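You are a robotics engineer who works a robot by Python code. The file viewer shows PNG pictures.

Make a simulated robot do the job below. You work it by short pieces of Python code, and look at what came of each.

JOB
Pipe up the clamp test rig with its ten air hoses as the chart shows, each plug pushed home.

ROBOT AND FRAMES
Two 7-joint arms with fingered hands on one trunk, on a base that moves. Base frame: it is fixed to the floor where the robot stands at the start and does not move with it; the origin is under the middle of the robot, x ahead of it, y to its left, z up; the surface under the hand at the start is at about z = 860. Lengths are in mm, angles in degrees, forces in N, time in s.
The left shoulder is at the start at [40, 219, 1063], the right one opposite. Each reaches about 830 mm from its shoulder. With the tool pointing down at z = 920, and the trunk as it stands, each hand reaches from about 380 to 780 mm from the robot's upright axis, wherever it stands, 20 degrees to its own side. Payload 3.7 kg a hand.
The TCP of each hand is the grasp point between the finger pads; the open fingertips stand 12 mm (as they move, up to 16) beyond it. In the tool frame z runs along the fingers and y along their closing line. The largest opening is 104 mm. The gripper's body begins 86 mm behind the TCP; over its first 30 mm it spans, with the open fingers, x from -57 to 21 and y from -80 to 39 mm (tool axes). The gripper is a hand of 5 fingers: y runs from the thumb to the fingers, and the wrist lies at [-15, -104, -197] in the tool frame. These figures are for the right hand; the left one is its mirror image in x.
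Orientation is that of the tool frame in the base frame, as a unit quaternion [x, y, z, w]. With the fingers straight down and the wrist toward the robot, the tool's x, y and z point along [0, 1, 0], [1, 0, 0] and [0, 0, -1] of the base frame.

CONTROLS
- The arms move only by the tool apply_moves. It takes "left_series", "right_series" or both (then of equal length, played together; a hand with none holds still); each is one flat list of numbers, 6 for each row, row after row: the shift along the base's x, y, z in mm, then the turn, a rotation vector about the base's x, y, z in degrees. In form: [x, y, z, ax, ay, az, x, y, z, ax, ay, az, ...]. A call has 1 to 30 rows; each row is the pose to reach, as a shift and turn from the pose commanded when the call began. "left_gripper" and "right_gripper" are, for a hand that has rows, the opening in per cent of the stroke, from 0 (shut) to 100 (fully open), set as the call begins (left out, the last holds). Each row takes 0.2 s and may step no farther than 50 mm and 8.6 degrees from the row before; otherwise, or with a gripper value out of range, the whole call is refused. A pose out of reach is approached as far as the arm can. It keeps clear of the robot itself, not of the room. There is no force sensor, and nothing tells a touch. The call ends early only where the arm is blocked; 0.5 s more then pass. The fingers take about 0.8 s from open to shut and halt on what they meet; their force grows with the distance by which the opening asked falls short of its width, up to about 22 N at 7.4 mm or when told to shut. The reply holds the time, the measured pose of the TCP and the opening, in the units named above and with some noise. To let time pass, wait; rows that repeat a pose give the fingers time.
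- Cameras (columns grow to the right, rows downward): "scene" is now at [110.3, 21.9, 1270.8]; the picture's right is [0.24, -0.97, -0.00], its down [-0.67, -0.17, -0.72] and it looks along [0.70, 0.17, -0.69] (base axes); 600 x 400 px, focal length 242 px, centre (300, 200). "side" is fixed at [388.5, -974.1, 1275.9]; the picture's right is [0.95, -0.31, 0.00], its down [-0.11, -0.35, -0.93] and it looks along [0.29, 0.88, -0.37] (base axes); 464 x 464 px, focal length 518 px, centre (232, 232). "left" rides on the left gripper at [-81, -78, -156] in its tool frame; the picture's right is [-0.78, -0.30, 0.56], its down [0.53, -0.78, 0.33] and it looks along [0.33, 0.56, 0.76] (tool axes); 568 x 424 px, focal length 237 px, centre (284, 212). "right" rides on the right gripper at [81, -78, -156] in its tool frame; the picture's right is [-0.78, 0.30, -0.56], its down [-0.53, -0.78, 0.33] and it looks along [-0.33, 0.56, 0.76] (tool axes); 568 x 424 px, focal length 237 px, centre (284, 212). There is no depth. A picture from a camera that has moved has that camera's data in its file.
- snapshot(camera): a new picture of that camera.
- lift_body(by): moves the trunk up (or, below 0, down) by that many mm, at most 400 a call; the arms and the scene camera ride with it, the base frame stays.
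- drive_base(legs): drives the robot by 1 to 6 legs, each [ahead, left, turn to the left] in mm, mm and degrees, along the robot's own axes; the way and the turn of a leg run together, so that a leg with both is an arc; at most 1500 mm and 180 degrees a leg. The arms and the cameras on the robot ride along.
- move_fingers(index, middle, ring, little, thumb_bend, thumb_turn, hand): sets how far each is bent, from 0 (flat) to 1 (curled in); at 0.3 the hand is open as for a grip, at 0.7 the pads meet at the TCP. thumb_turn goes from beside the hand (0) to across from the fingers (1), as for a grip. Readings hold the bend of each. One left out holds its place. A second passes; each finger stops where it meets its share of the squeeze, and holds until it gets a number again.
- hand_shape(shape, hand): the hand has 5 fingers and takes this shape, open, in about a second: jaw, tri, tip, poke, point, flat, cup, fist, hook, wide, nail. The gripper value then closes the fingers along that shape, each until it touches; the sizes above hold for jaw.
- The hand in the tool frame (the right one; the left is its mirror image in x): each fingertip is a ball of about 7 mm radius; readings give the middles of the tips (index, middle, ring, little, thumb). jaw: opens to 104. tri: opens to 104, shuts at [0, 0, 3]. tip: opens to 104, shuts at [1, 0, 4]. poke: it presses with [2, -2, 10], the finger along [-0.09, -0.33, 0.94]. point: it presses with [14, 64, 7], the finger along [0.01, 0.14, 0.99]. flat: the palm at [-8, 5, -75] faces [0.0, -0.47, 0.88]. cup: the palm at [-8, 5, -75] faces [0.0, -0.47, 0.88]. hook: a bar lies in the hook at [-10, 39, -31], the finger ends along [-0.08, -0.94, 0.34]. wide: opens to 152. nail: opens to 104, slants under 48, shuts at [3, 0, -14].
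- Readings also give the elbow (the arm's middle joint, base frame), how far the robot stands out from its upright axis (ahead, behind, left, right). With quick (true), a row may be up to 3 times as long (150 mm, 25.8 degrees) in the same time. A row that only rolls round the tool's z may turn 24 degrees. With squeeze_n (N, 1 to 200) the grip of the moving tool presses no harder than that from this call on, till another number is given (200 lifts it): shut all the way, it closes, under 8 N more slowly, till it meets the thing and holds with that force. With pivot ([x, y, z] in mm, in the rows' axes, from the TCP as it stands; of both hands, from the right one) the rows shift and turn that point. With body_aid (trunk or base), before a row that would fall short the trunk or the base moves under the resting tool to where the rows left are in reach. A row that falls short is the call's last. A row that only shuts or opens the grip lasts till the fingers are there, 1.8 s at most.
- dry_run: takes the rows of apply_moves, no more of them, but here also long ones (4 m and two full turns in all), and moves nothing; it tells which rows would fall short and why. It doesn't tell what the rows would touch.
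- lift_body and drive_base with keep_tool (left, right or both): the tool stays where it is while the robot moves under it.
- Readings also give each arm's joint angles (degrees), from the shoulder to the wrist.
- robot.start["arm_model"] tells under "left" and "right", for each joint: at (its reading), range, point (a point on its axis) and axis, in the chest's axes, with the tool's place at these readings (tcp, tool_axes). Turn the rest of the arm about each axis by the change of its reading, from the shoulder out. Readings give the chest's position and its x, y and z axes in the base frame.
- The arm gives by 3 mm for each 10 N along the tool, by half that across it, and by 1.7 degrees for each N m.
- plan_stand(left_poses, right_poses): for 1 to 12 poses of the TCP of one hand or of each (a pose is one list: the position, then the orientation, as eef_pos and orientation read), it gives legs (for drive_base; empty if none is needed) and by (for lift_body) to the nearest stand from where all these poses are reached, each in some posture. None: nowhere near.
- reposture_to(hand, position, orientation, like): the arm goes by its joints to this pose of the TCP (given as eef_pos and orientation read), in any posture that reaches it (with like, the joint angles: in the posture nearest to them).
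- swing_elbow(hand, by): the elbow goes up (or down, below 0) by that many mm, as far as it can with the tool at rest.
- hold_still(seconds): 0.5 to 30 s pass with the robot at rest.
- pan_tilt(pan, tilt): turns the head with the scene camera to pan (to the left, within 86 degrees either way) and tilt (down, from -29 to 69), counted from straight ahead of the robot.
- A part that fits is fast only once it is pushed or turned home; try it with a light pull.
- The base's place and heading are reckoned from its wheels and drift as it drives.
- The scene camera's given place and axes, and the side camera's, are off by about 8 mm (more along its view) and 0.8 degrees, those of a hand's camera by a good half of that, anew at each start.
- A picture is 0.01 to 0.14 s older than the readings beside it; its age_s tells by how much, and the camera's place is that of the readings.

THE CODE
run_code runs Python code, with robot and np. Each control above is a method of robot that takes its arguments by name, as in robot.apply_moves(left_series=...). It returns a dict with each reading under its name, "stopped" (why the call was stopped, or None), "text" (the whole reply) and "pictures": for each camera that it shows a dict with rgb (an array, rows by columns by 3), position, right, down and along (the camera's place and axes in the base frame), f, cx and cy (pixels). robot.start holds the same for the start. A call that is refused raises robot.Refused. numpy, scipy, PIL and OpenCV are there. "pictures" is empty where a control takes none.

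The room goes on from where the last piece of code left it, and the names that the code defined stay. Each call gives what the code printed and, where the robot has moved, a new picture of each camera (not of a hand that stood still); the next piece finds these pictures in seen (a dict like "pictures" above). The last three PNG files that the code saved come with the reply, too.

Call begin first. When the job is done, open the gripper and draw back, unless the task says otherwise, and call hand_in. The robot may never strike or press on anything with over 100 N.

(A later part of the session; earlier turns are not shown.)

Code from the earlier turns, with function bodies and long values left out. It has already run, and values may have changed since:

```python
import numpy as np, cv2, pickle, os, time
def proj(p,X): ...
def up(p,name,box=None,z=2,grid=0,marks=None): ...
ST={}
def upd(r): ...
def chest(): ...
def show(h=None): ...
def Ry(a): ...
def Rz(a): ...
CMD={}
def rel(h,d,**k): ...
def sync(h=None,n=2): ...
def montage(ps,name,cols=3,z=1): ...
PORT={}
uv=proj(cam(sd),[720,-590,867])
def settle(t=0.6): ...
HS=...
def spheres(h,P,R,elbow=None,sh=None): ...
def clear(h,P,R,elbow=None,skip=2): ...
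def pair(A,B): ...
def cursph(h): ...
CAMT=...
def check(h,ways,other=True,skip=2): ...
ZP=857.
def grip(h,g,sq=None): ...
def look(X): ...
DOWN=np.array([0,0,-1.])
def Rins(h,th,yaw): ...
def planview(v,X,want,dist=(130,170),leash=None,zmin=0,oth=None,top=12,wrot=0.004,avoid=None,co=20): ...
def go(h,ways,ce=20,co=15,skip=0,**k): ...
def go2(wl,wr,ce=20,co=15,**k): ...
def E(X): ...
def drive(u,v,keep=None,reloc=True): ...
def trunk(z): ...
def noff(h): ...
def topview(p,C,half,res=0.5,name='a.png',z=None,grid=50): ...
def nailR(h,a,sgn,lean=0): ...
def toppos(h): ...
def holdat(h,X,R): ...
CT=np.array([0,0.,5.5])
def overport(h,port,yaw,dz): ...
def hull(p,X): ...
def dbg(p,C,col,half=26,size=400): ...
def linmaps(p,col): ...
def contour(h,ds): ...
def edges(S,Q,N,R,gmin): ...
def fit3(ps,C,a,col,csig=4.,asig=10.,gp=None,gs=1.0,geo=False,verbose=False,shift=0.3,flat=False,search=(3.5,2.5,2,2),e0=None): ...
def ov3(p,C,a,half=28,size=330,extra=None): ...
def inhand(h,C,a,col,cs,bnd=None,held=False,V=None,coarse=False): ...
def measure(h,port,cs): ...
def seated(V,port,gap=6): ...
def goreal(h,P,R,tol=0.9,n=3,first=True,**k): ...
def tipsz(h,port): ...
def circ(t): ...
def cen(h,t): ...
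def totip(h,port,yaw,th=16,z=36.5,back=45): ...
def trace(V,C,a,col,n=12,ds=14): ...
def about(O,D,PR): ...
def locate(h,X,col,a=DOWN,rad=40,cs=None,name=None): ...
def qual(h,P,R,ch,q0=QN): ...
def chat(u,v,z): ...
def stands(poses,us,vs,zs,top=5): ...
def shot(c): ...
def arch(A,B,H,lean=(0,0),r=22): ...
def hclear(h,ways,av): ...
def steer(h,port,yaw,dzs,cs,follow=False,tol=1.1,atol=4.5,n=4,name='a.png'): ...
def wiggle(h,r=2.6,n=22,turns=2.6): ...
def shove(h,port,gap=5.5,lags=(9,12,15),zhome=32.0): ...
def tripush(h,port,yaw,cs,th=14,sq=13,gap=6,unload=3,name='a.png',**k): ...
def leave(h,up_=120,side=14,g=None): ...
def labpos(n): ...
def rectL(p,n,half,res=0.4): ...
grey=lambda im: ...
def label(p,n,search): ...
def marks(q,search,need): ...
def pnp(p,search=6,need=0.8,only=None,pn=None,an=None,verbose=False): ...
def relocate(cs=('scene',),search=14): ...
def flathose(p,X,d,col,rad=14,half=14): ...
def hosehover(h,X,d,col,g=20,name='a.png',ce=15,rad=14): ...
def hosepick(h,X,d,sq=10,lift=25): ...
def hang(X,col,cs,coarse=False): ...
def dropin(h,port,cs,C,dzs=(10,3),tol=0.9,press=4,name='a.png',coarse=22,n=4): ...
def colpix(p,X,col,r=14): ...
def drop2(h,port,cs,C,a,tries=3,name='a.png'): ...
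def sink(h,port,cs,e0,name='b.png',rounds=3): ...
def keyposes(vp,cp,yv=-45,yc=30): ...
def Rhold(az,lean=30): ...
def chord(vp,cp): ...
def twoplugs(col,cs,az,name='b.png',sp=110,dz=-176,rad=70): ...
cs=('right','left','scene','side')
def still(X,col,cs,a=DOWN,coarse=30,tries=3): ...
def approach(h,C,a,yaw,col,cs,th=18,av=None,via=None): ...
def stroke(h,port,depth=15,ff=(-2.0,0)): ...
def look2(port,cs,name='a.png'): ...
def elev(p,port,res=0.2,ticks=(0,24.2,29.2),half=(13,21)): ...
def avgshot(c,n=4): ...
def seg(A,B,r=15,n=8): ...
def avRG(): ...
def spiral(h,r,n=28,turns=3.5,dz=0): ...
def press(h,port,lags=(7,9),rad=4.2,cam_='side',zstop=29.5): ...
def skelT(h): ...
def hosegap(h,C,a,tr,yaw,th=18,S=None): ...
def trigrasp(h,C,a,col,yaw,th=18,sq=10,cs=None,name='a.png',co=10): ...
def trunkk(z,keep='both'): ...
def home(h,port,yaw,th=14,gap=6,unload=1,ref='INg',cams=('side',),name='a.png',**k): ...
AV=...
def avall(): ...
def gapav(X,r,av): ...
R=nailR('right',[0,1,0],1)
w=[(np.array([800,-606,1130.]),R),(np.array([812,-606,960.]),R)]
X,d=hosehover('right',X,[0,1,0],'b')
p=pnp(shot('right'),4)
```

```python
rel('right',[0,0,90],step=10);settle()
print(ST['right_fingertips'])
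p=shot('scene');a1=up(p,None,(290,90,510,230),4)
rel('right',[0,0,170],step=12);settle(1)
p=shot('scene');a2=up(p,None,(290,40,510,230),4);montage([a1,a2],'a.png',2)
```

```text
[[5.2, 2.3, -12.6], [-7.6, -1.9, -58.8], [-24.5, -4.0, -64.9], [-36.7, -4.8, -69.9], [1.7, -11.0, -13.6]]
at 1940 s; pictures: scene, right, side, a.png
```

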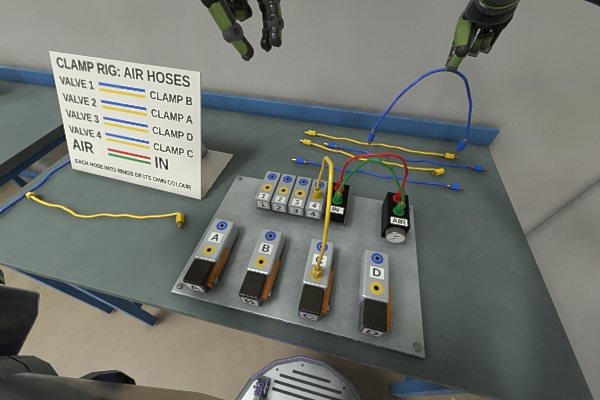

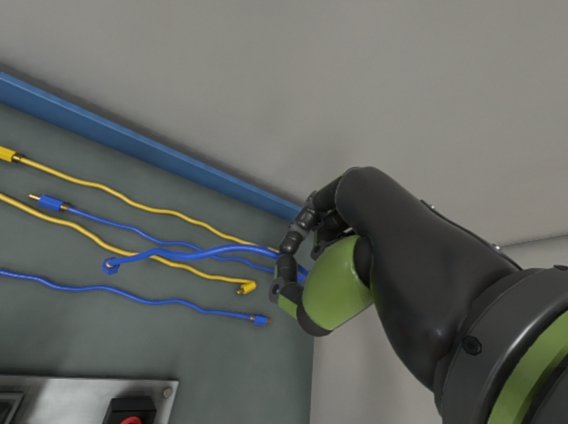

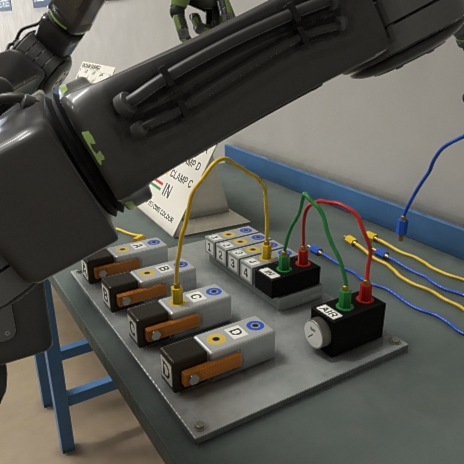

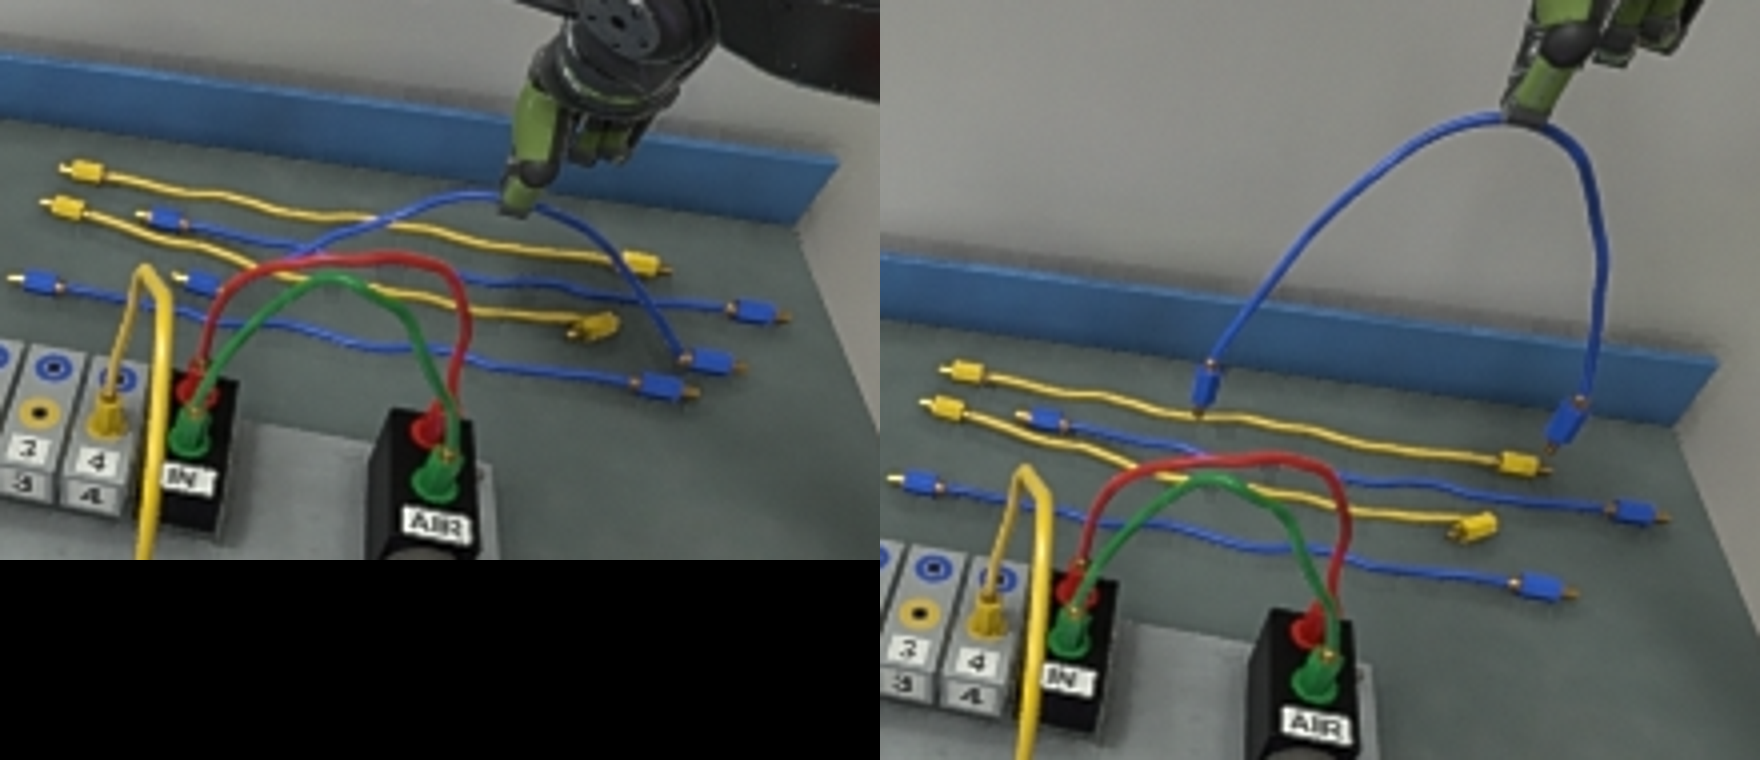

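```python
trunk(1270);print(toppos('right'))
rel('right',[-20,0,1320-toppos('right')[2]],step=15)
drive(15,-420);show()
w=holdat('right',PORT['4b']+[-72,-45,400],Rhold(35,30))
check('right',[w]);go('right',w,step=20,astep=5);settle(2)
go('left',([560,-240,1200],Rins('left',18,-55)));sync()
look(E([580,-400,1000]))
out=twoplugs('b',cs,35)
```

```text
[ 809.6 -583.4 1220.2]
rig at [-0.65, 23.76, 0.0, 1.92] marks 19 rms 0.06 base [  16.  -419.6    0. ]
left T [ 430.9 -249.8 1317.2] z [-0.14, -0.4, -0.91] y [0.94, -0.33, 0.0] open 24.8 q [99.7, 51.5, -50.0, 103.9, 103.9, -90.1, 46.7] elb [ 243.1   50.8 1280.8]
right T [ 695.8 -534.5 1305.6] z [-0.0, -0.0, -1.0] y [0.98, -0.18, -0.0] open 0.0 q [122.7, 9.4, -107.1, 37.4, 94.8, -80.1, 39.0] elb [ 338.9 -657.3 1397.4]
right ikerr 27.1 env (297.2, 'wall', 16) other (154.7, (2, 3)) q [ 102.7    6.1  -63.1   23.   141.2 -107.7  -74.9] elb [ 380.1 -637.  1313.8]
right ikerr 27.1 env (297.2, 'wall', 16) other (154.7, (2, 3)) q [ 102.7    6.1  -63.1   23.   141.2 -107.7  -74.9] elb [ 380.1 -637.  1313.8]
Traceback (most recent call last):
  File "code220", line 5, in <module>
    check('right',[w]);go('right',w,step=20,astep=5);settle(2)
                       ~~^^^^^^^^^^^^^^^^^^^^^^^^^^^
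RuntimeError: path not clear
at 1952 s; pictures: scene, right, left, side
```

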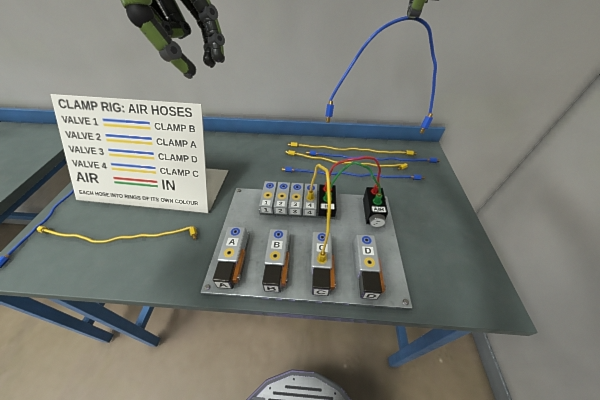

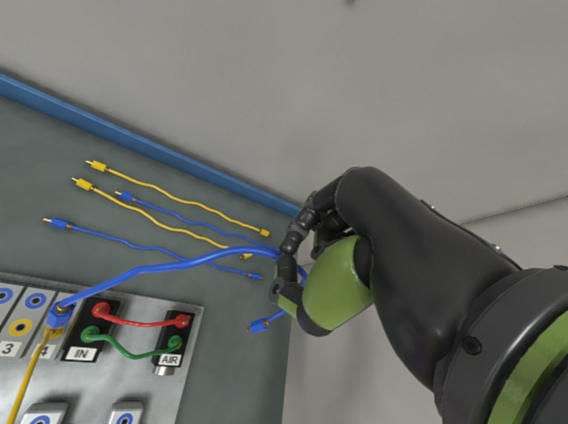

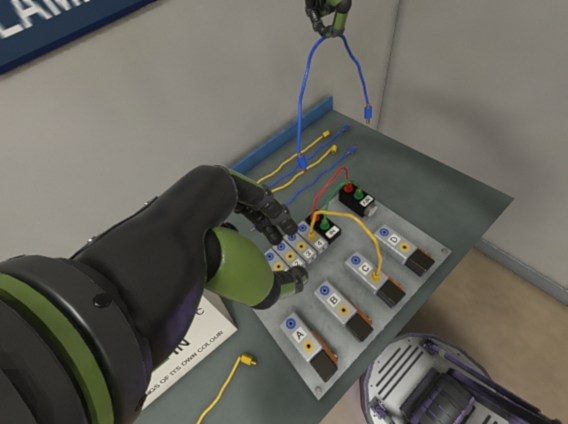

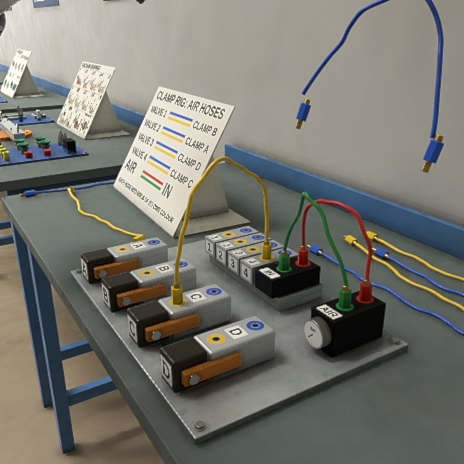

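```python
def kp(vp,az,lean=30,yv=-60,hi=400):
    Rl=Rins('left',18,yv);d=Rz(az)@[-110,0,0];Xh=PORT[vp]+[18,20,0]+d
    return [('right',)+holdat('right',Xh+[0,0,hi],Rhold(az,lean)),('right',)+holdat('right',Xh+[0,0,228],Rhold(az,lean)),('right',)+holdat('right',Xh+[-10,-25,190],Rhold(az,lean)),
     ('left',PORT[vp]+[18,20,52]-Rl@CT+Rl@[75,0,-70],Rl),('left',PORT[vp]+[0,0,30]-Rl@CT,Rl)]
for az,lean in((35,30),(35,40),(28,30)):
    print(az,lean);o=stands(kp('4b',az,lean),[15,60,100,140],[-480,-430,-380],[1260,1320,1380],3)
```

```text
35 30
(21, 140, -480, 1260, [24, 31, 32, 21, 55])
(21, 140, -430, 1260, [21, 28, 28, 22, 53])
(17, 140, -430, 1320, [24, 29, 29, 17, 50])
35 40
(22, 140, -430, 1260, [24, 27, 27, 22, 53])
(21, 140, -480, 1260, [27, 31, 31, 21, 55])
(20, 140, -380, 1260, [20, 23, 22, 21, 46])
28 30
(22, 140, -430, 1260, [29, 37, 38, 22, 53])
(21, 140, -480, 1260, [33, 40, 41, 21, 55])
(21, 140, -380, 1260, [25, 33, 33, 21, 46])
at 1952 s; pictures: none, as the robot has not moved
```

```python
rel('right',[-60,0,0],step=20)
drive(135,-450)
go('left',([590,-200,1230],Rins('left',18,-55)));sync()
w=holdat('right',PORT['4b']+[-72,-45,400],Rhold(35,30))
check('right',[w]);go('right',w,step=20,astep=5);settle(2)
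look(E([580,-400,1050]))
out=twoplugs('b',cs,35)
```

```text
rig at [-0.97, 24.63, 0.0, 2.01] marks 21 rms 0.05 base [ 133.9 -450.6    0. ]
right ikerr 0.0 env (253.6, 'wall', 3) other (156.1, (10, 4)) q [ 97.   19.6 -62.8  65.5 147.  -90.3 -57.9] elb [ 495.6 -735.9 1281.6]
back [ 635.3 -334.6 1138.3] rel [  71.6   86.1 -175. ] axis [-0.02, -0.05, -1.0] fit 0.54 n161 ['right', 'left', 'scene', 'side']
front [ 485.6 -500.6 1134.6] rel [ -78.1  -79.9 -178.8] axis [-0.01, 0.01, -1.0] fit 0.50 n380 ['right', 'left', 'scene', 'side']
at 1976 s; pictures: scene, right, left, side, b.png
```

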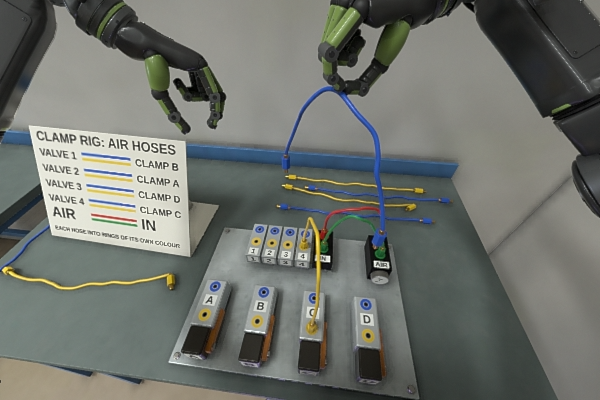

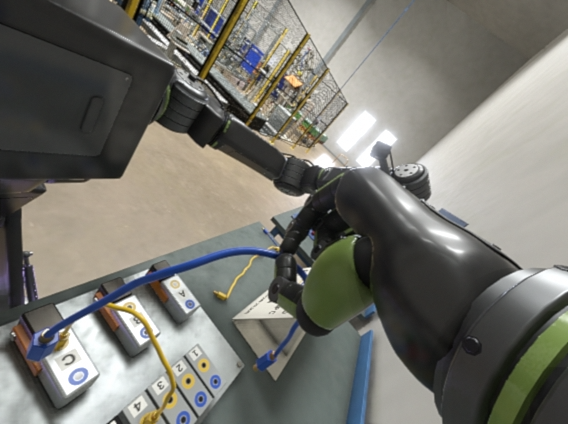

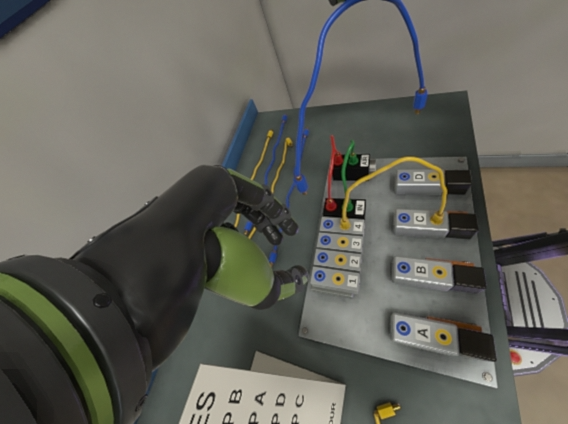

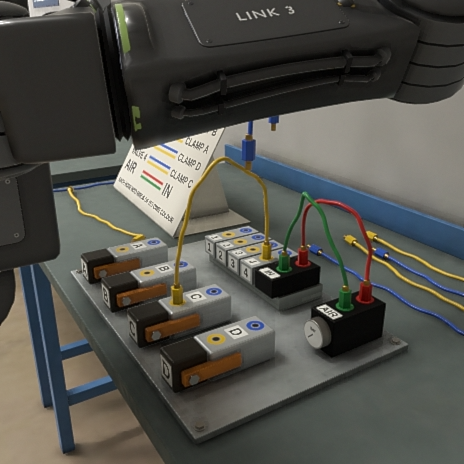

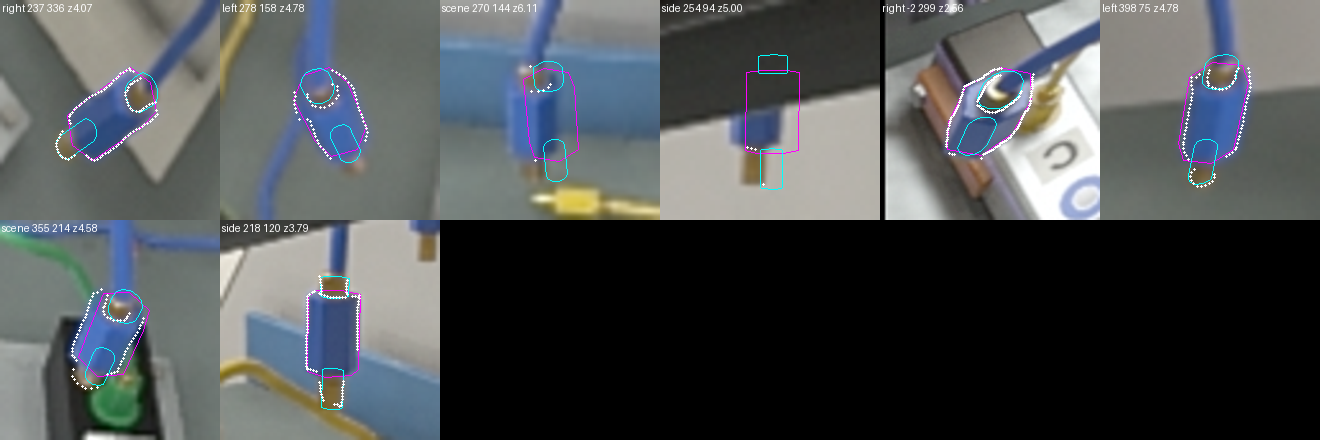

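```python
port='4b';az=22
Xh=PORT[port]+[18,22,52]-[92,64,-176]
w=[holdat('right',Xh+[0,0,170],Rhold(az,30)),holdat('right',Xh,Rhold(az,30))]
print(hclear('right',w,avall()));go('right',w,step=14,astep=4);settle(1.5)
upd(robot.swing_elbow(hand='right',by=120));sync();look(E([580,-400,950]));settle(1)
C,a,V=still(PORT[port]+[18,22,52],'b',cs,DOWN,30)
tr=trace(V,C,a,'b',7);print([np.round(x-C).tolist() for x,d in tr])
grip('left',32)
for yaw in(-75,-60,-45,-30):
    R=Rins('left',18,yaw);S=spheres('left',C-R@CT,R);S2=spheres('left',PORT[port]+[0,0,20]-R@CT,R)
    print(yaw,'hose',hosegap('left',C,a,tr,yaw,18),'arches',round(gapav(*S,avall())),round(gapav(*S2,avall())),'other',pair(S,cursph('right')),'mg',round(qual('left',C-R@CT,R,chest())[0]))
montage([ov3(p,C,a,45,260) for p in V.values()],'a.png',4)
```

```text
27.4
plug [ 650.6 -351.5  969.2] axis [-0.03, -0.02, -1.0] fit 0.34 n235/13 ['right', 'left', 'scene', 'side']
[[-4.0, -3.0, 36.0], [-8.0, -7.0, 49.0], [-11.0, -11.0, 62.0], [-16.0, -14.0, 75.0], [-21.0, -17.0, 87.0], [-27.0, -21.0, 100.0], [-33.0, -23.0, 113.0]]
-75 hose 24.2 arches 42 8 other (90.8, (17, 9)) mg 38
-60 hose 25.9 arches 47 16 other (75.2, (17, 9)) mg 49
-45 hose 27.5 arches 44 16 other (53.9, (17, 2)) mg 56
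-30 hose 27.0 arches 40 9 other (30.6, (17, 2)) mg 47
at 1991 s; pictures: scene, right, left, side, a.png
```

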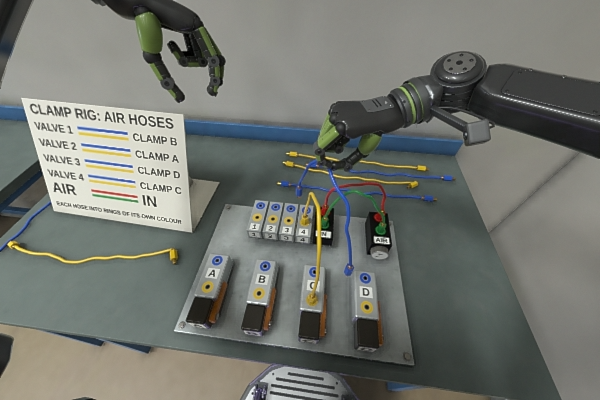

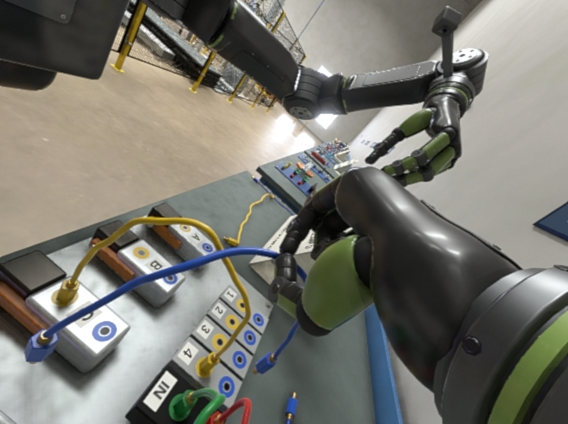

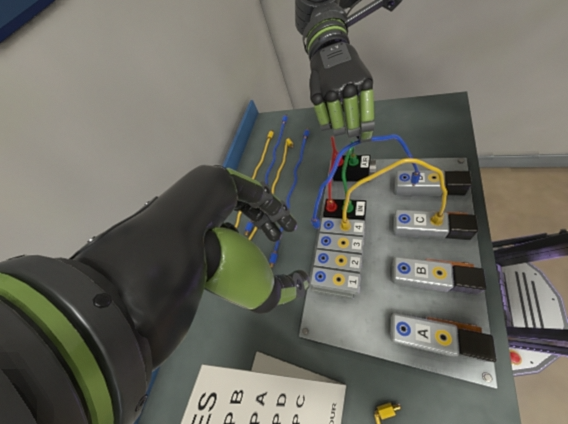

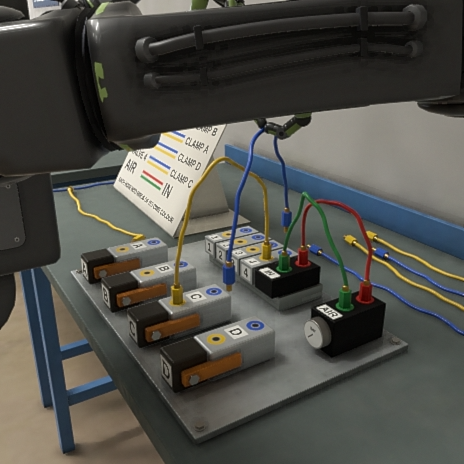

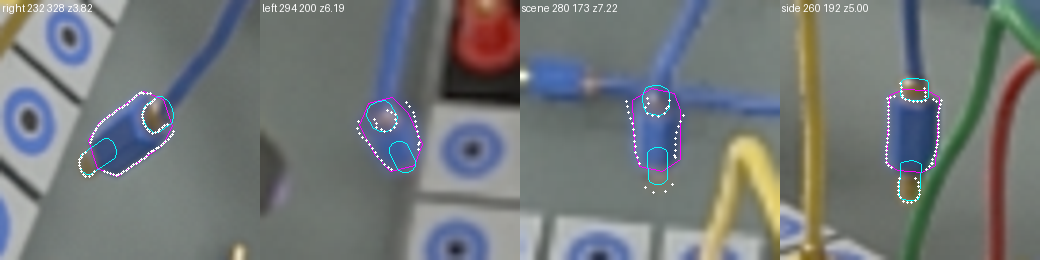

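```python
yaw=-55
C,a,V=approach('left',C,a,yaw,'b',cs,av=avall())
C,a=trigrasp('left',C,a,'b',yaw,th=18,cs=cs,name='b.png')
go2([overport('left',port,yaw,15)],[(CMD['right'][0]+[-6,-22,-18],CMD['right'][1])],ce=4,step=15);settle()
e,V=steer('left',port,yaw,[9,3],cs)
```

```text
hose clearance 92.5 pair at grasp (73.7, (17, 9))
plug [ 650.7 -352.2  969.3] axis [-0.02, -0.0, -1.0] fit 0.34 n275/22 ['right', 'left', 'scene', 'side']
left c [-0.9 -1.2  2.1] th 18.1 ph -0.1 open 31.8 tips y [ 24.1  24.4 -24.2] rings [15, 14, 21, 12] fit 0.36 n276 sd [0.4 0.4]
left c [-0.7  1.4  5.1] th 18.0 ph 0.2 open 31.8 tips y [ 24.1  24.4 -24.2] rings [15, 15, 21, 12] fit 0.35 n276 sd [0.4 0.4]
left c [-1.2  0.3  6.2] th 16.1 ph -2.3 open 3.5 tips y [ 10.4  10.4 -12.6] rings [13, 15, 21, 13] fit 0.38 n154 sd [0.5 0.6]
Traceback (most recent call last):
  File "code224", line 3, in <module>
    C,a=trigrasp('left',C,a,'b',yaw,th=18,cs=cs,name='b.png')
        ~~~~~~~~^^^^^^^^^^^^^^^^^^^^^^^^^^^^^^^^^^^^^^^^^^^^^
RuntimeError: empty grip
at 2006 s; pictures: scene, left, side, b.png
```

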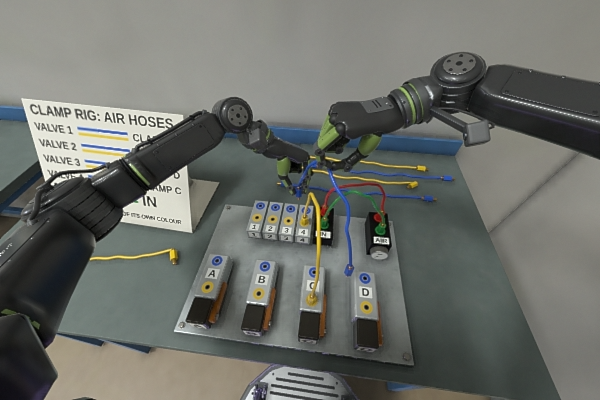

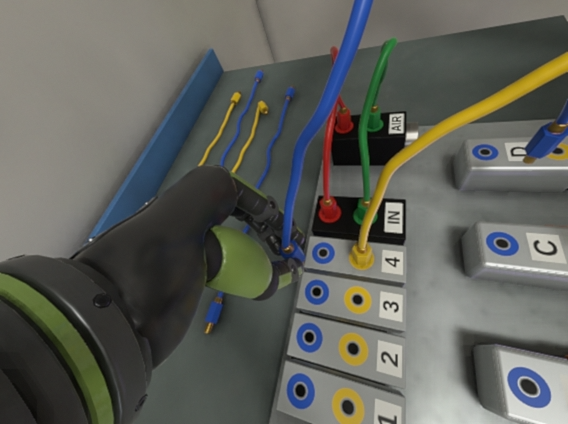

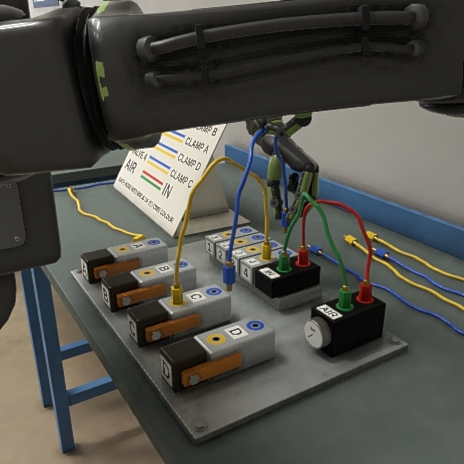

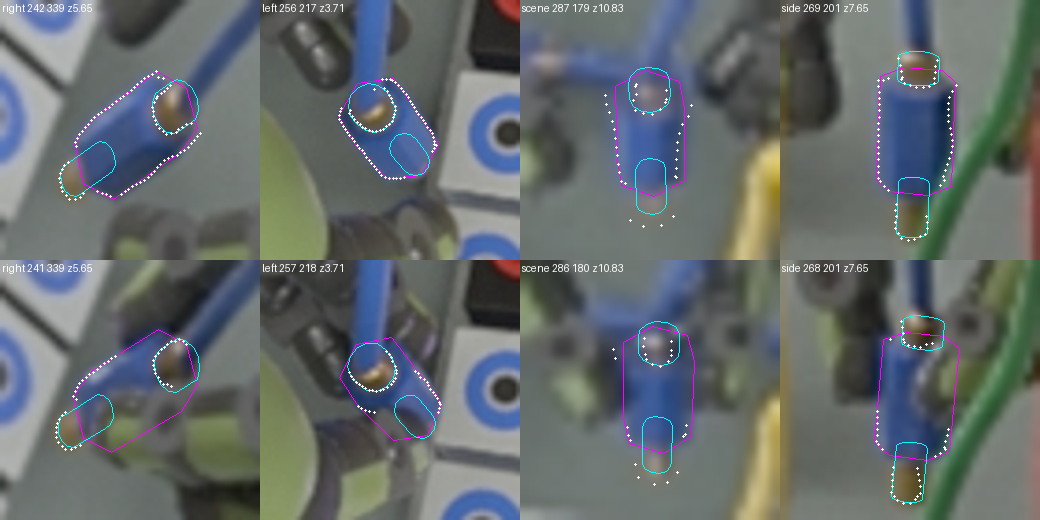

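```python
src=open('/workdir/runs/start0/lib57.py').read().replace("if ST[h+'_opening']<6:","if ST[h+'_fingertips'][0][1]-ST[h+'_fingertips'][4][1]<15:")
open('/workdir/runs/start0/lib57.py','w').write(src);exec(src)
go2([overport('left',port,yaw,15)],[(CMD['right'][0]+[-6,-22,-18],CMD['right'][1])],ce=4,step=15);settle()
e,V=steer('left',port,yaw,[9,3],cs)
```

```text
tip-port [-1.6  0.  11.6] tilt 0.9 c [-1.5 -0.9  6.6] th 16 ph -3 fit 0.29 n106 lag [-1.4 -0.8 -2.5] [14, 10, 21, 11]
tip-port [-0.1 -0.2  8.7] tilt 2.7 c [-0.3  0.1  5.4] th 15 ph -4 fit 0.30 n111 lag [-1.2 -0.1 -3.7] [14, 10, 20, 12]
tip-port [0.7 0.4 4.2] tilt 0.8 c [-1.  -1.2  5.7] th 16 ph -3 fit 0.31 n110 lag [-1.5 -0.6 -2.4] [13, 10, 20, 12]
=> e [0.8 0.2 4.1] tilt 1.4
at 2013 s; pictures: scene, right, left, side, a.png
```

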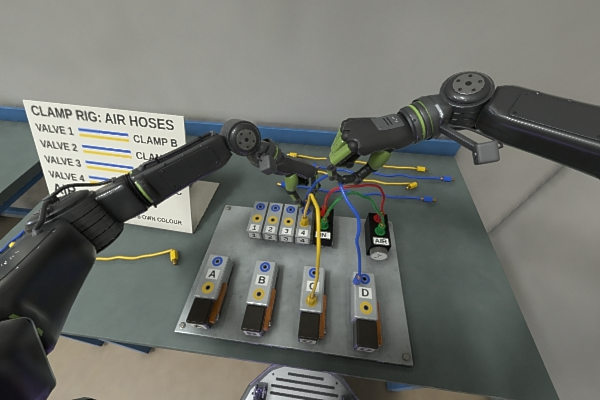

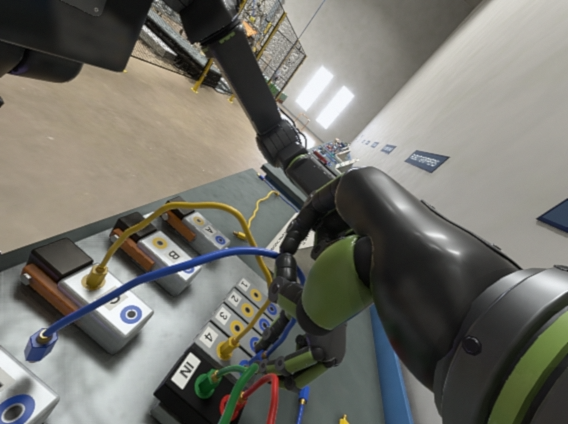

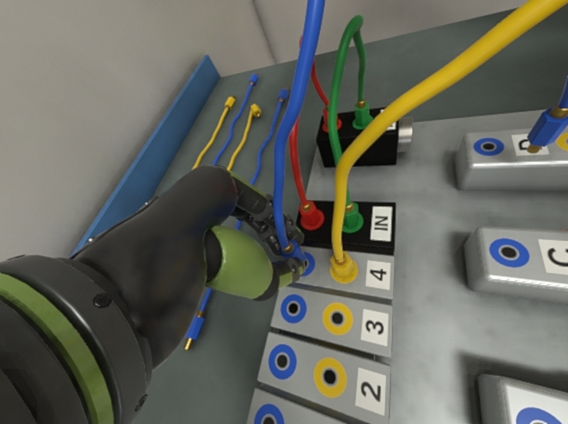

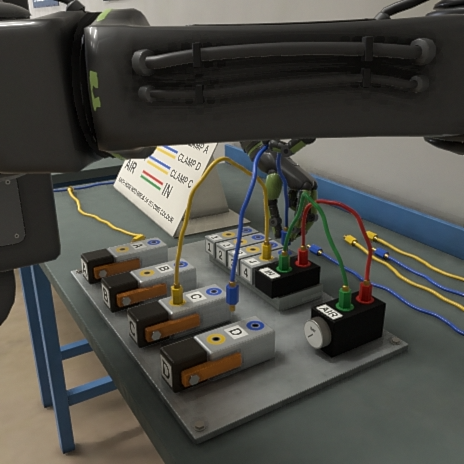

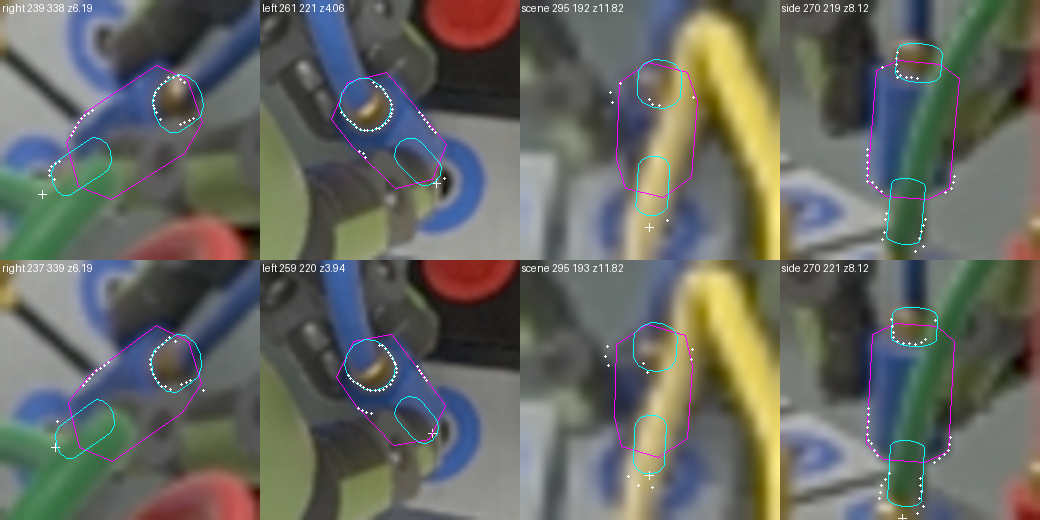

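```python
e=sink('left',port,cs,e)
if e[2]<-3.5 and np.linalg.norm(e[:2])<2.8: home('left',port,yaw,th=12,gap=12+e[2],cams=('side','right','left'))
```

```text
[ 1.6  0.6 -2.7] lag 1.3 | [-0.3  1.9 -6.5] lag 1.0
tip-port [-0.3 -0.1 -5. ] tilt 2.1 c [-3.6  0.4  5. ] th 18 ph -3 fit 0.31 n92 lag [-1.5  1.3 -1.6] [14, 10, 20, 12]
c[-0.4 -0.3] z35.5 | p lag10 z37.0 r10.3 c[-0.5 -0.3] | w lag7 z33.2 r10.6 c[0.7 0.7] | p lag9 z33.1 r10.6 c[0.9 0.3] | w lag9 z31.1 r10.6 c[ 0.5 -2.3]
at 2053 s; pictures: scene, left, side, b.png, a.png
```

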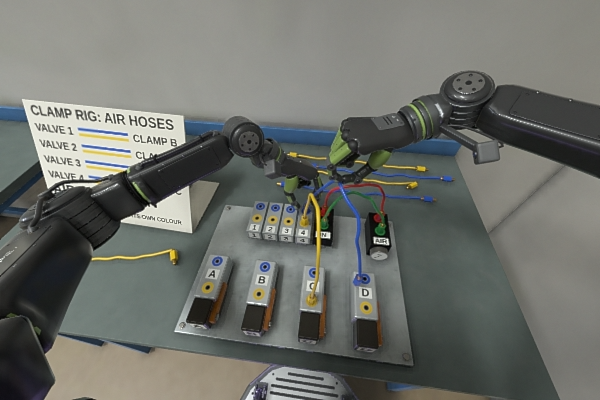

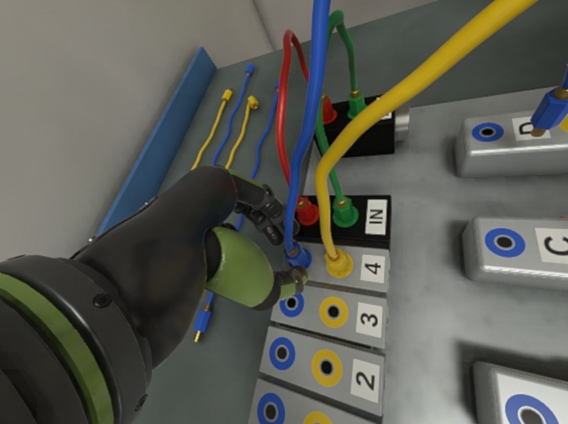

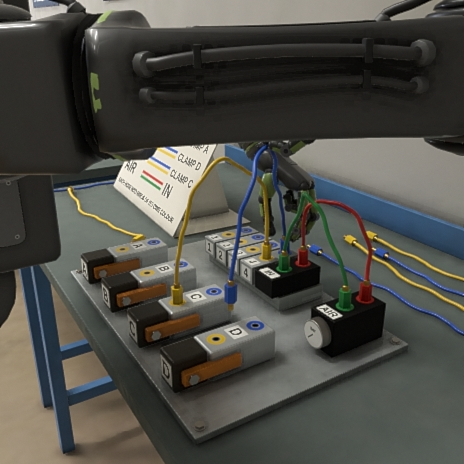

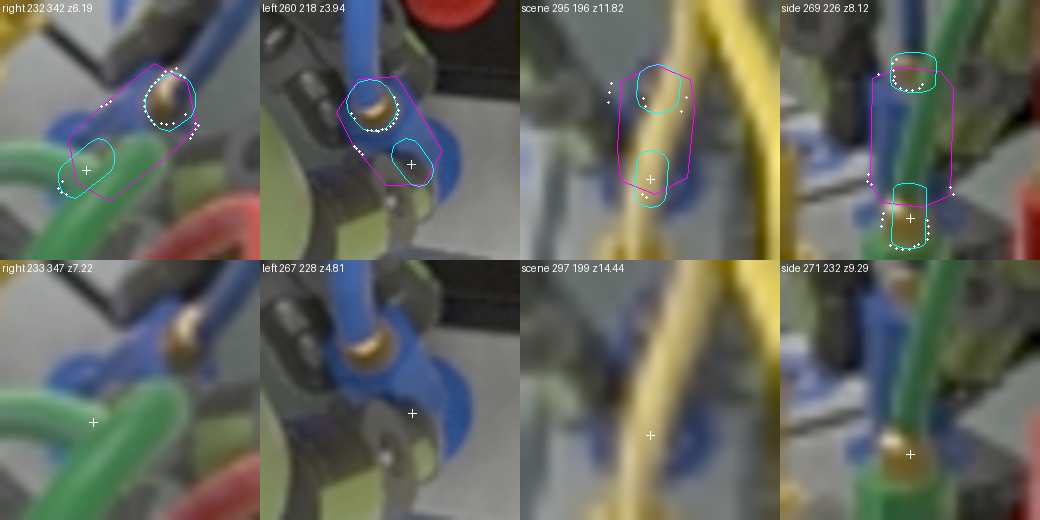

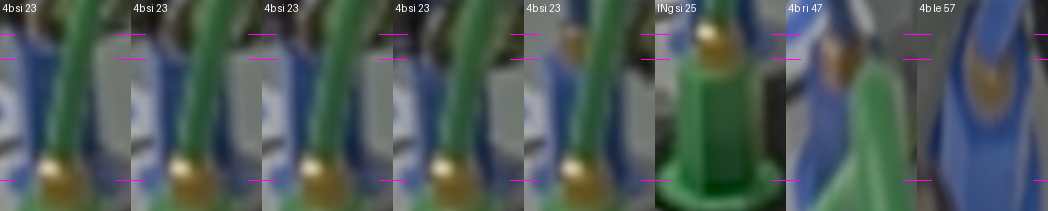

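```python
src='''
def lowcheck(h,ports,want=(0,0.93,0.36),dist=(140,170,200),extra=None,name='a.png',X=None):
    av=avall() if extra is None else np.vstack([avall(),extra]);av=av+[0,0,0,8]
    w=planview(h,PORT[ports[0]]+[0,0,10] if X is None else X,want,dist=dist,avoid=av)
    c=hclear(h,[w],av);print('hose clearance',c)
    if c<0: raise RuntimeError('view path touches a hose')
    go(h,w,ce=10);settle(0.8);p=avgshot(h)
    montage([elev(p,k,0.15) for k in ports],name,6);return p
'''
open('/workdir/runs/start0/lib57.py','a').write(src);exec(src)
leave('left',60,40);settle();sync()
ex=np.vstack([seg(PORT['4b']+[0,0,30],toppos('right'),12)])
p=lowcheck('left',['4b','4y','INr'],extra=ex)
```

```text
view left (75, -15, -45, (0.75, -0.4), 140) off 4 P [ 772.6 -376.1  936.5] {'env': np.float64(27.0), 'oth': np.float64(112.0), 'mg': np.float64(33.0), 'el': array([ 428., -155., 1062.])}
hose clearance 55.1
at 2061 s; pictures: scene, left, side, a.png
```

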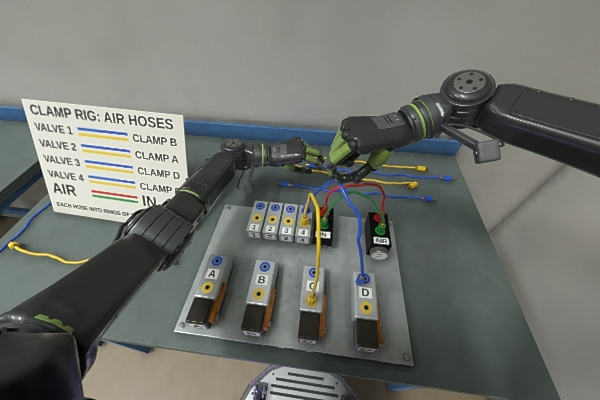

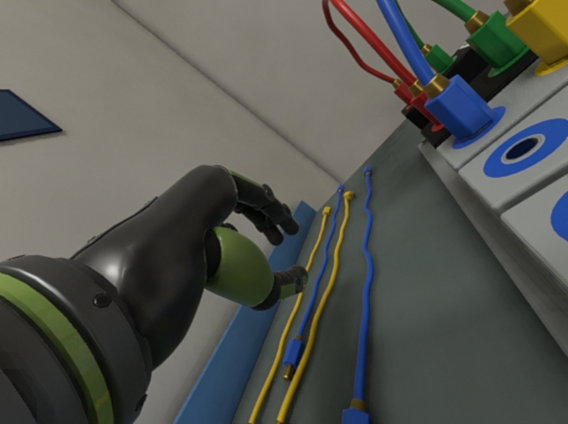

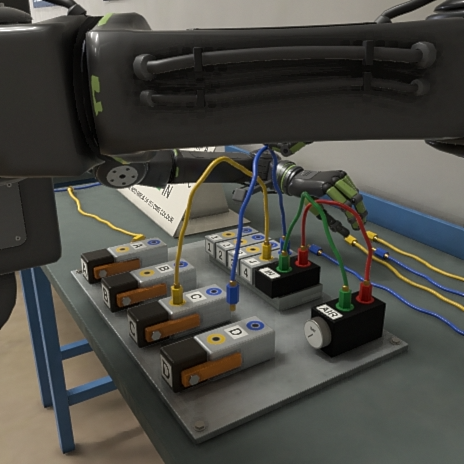

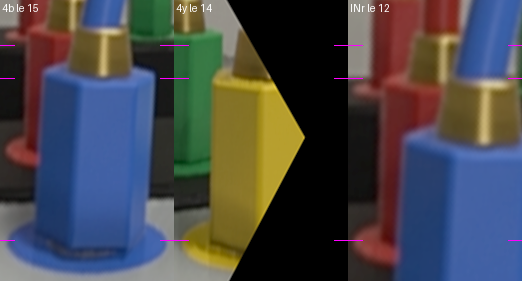

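```python
a1=up(p,None,(410,50,530,160),6)
P,R=CMD['left'];Rn=Rz(14)@R;t,Rc=CAMT['left'];cp=P+R@t
w=(cp+[-15,10,-8]-Rn@t,Rn);print(hclear('left',[w],np.vstack([avall(),ex])));check('left',[w])
go('left',w,ce=10,step=15);settle(0.8);p=avgshot('left',6);print(p['nring'],p['position'])
montage([elev(p,k,0.1) for k in('4b','4y')]+[a1],'a.png',3)
uv=proj(p,(PORT['4b']+PORT['4y'])/2+[0,0,10]);up(p,'b.png',(uv[0]-90,uv[1]-70,uv[0]+90,uv[1]+70),6)
```

```text
99.1
left ikerr 0.0 env (9.0, 'chart', 16) other (203.6, (4, 10)) q [  44.4   19.3  -31.2   51.   117.1  -51.6 -103.1] elb [ 390.3 -119.2 1028.8]
left ikerr 0.0 env (9.0, 'chart', 16) other (203.6, (4, 10)) q [  44.4   19.3  -31.2   51.   117.1  -51.6 -103.1] elb [ 390.3 -119.2 1028.8]
env 9.0 other 203.6 body 233 margin 42
Traceback (most recent call last):
  File "code228", line 4, in <module>
    go('left',w,ce=10,step=15);settle(0.8);p=avgshot('left',6);print(p['nring'],p['position'])
    ~~^^^^^^^^^^^^^^^^^^^^^^^^
RuntimeError: path not clear
at 2061 s; pictures: none, as the robot has not moved
```

```python
w=(P+[-28,-8,-4],R);print(hclear('left',[w],np.vstack([avall(),ex])));check('left',[w])
go('left',w,ce=10,step=15);settle(0.8);p=avgshot('left',6);print(p['nring'],p['position'])
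montage([elev(p,k,0.1) for k in('4b','4y')]+[a1],'a.png',3)
uv=proj(p,(PORT['4b']+PORT['4y'])/2+[0,0,10]);up(p,'b.png',(uv[0]-90,uv[1]-70,uv[0]+90,uv[1]+70),6)
```

```text
65.5
left ikerr 0.0 env (22.6, 'valves', 17) other (172.4, (4, 1)) q [  45.8   16.7  -34.2   50.9  117.5  -61.7 -104.2] elb [ 398.6 -133.6 1030.9]
4 [ 611.2 -243.5  967.8]
at 2062 s; pictures: scene, left, side, b.png
```

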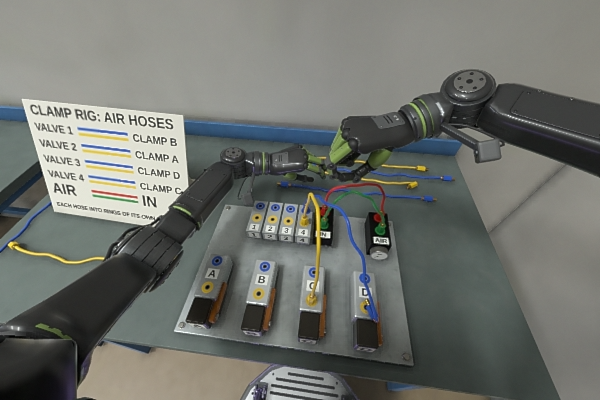

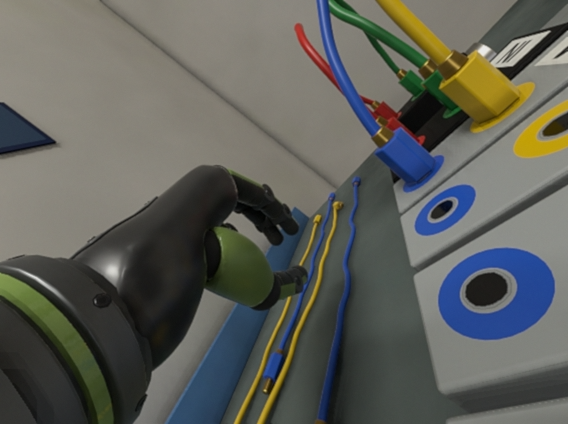

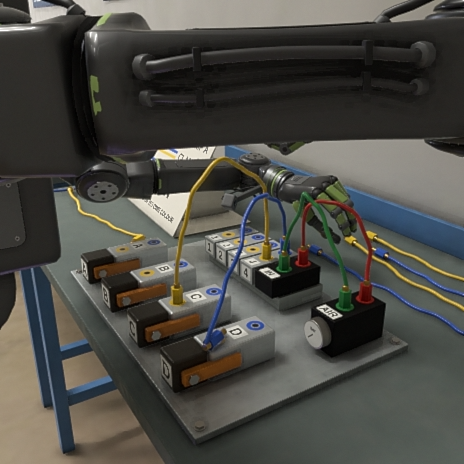

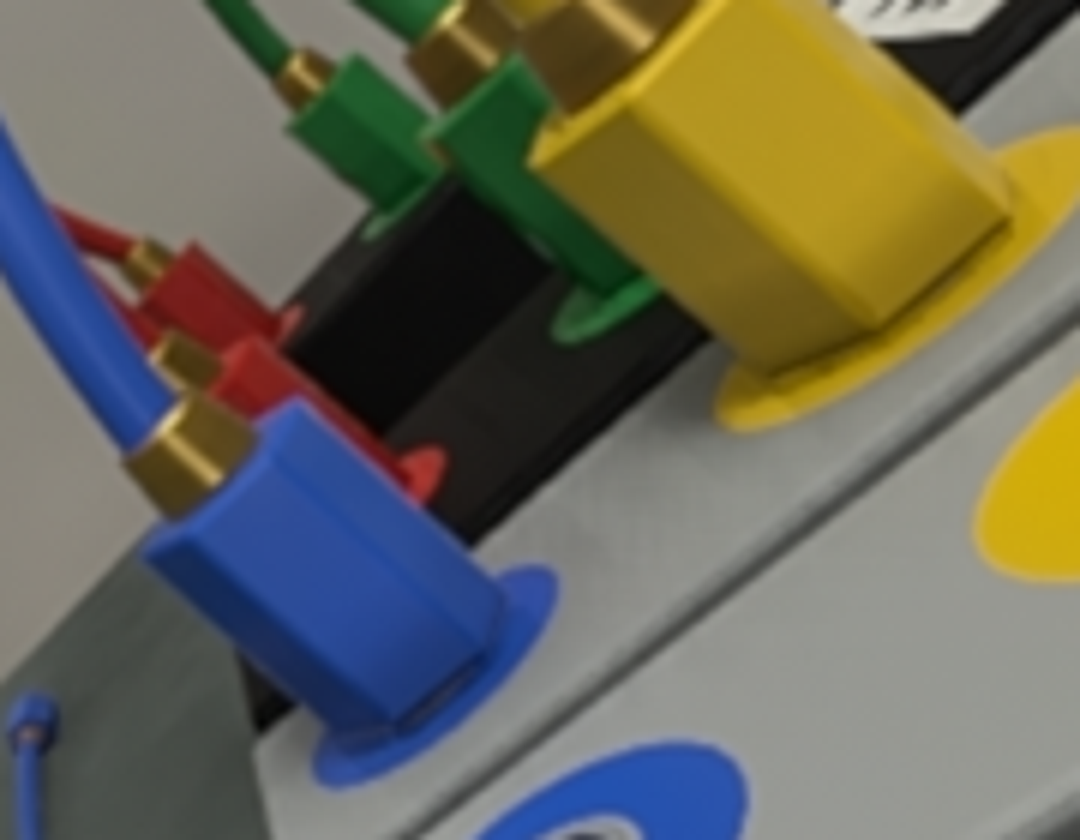

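View /workdir/runs/start0/a.png

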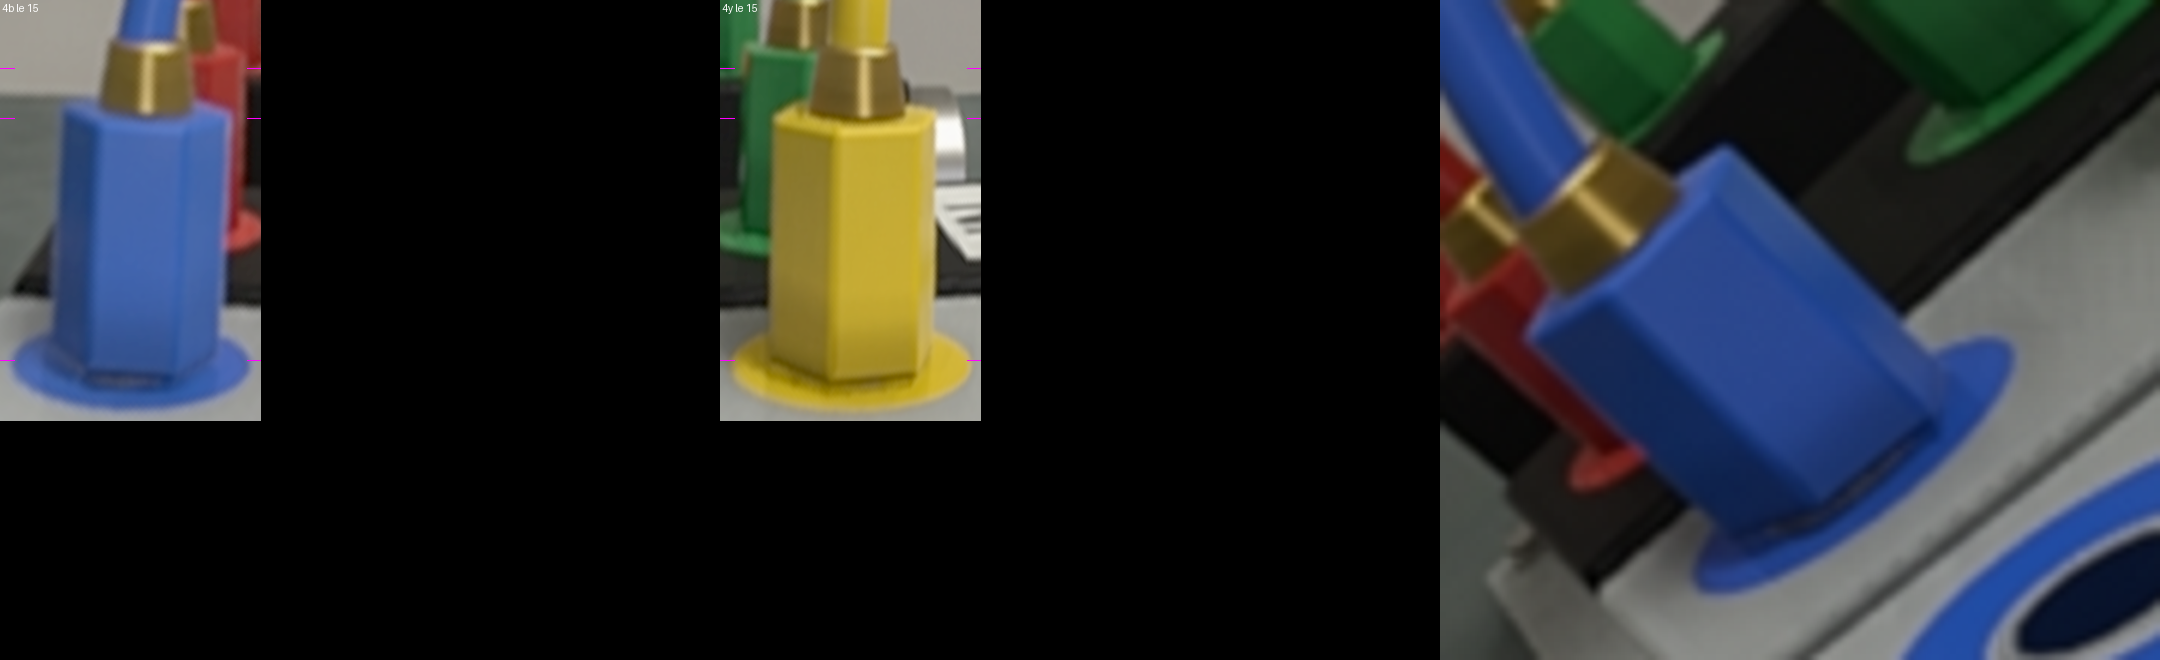

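```python
src='''
def repress(h,port,yaw,th=12,gap=1,via=None,extra=None,lags=(8,11),cams=('side',)):
    sg=1 if h=='left' else -1;Rp=Rins(h,th,yaw);X=PORT[port]+[0,0,gap+32.5]-Rp@[0,1.5,3.7];d=Rp@[sg,0,0]
    w=(via or [])+[(X+d*50-Rp[:,2]*60+[0,0,10],Rp),(X+d*30+[0,0,10],Rp)]
    av=avall() if extra is None else np.vstack([avall(),extra]);print('hose clearance',hclear(h,w,av))
    go(h,w,ce=8,co=8,grip=24);settle(0.5);sync(h,1)
    goreal(h,X+d*20+[0,0,3],Rp,tol=2,n=2,step=10);goreal(h,X,Rp,step=8)
    grip(h,0,13);settle(0.5)
    ims=press(h,port,lags=lags);grip(h,24);settle(0.5)
    for c in cams: ims.append(elev(avgshot(c),port))
    montage(ims,'b.png',8)
'''
open('/workdir/runs/start0/lib57.py','a').write(src);exec(src)
VW=(CMD['left'][0].copy(),CMD['left'][1].copy())
rel('right',[0,-40,40],grip=30)
repress('left','4b',-55,via=[(VW[0]+[0,10,50],VW[1])])
leave('left',60,40);go('left',[(VW[0]+[0,10,50],VW[1]),VW],ce=10);settle(0.8);p=avgshot('left',6)
montage([elev(p,k,0.1) for k in('4b','4y')],'a.png',3)
```

```text
hose clearance 43.4
c[0.8 0.3] z32.9 | p lag9 z32.3 r9.8 c[ 3.4 -0.5] | w lag10 z31.5 r10.6 c[ 2.5 -0.7] | p lag11 z31.9 r10.8 c[ 1.  -0.3] | w lag10 z29.3 r10.6 c[-0.6 -0.4]
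at 2101 s; pictures: scene, right, side, b.png, a.png
```

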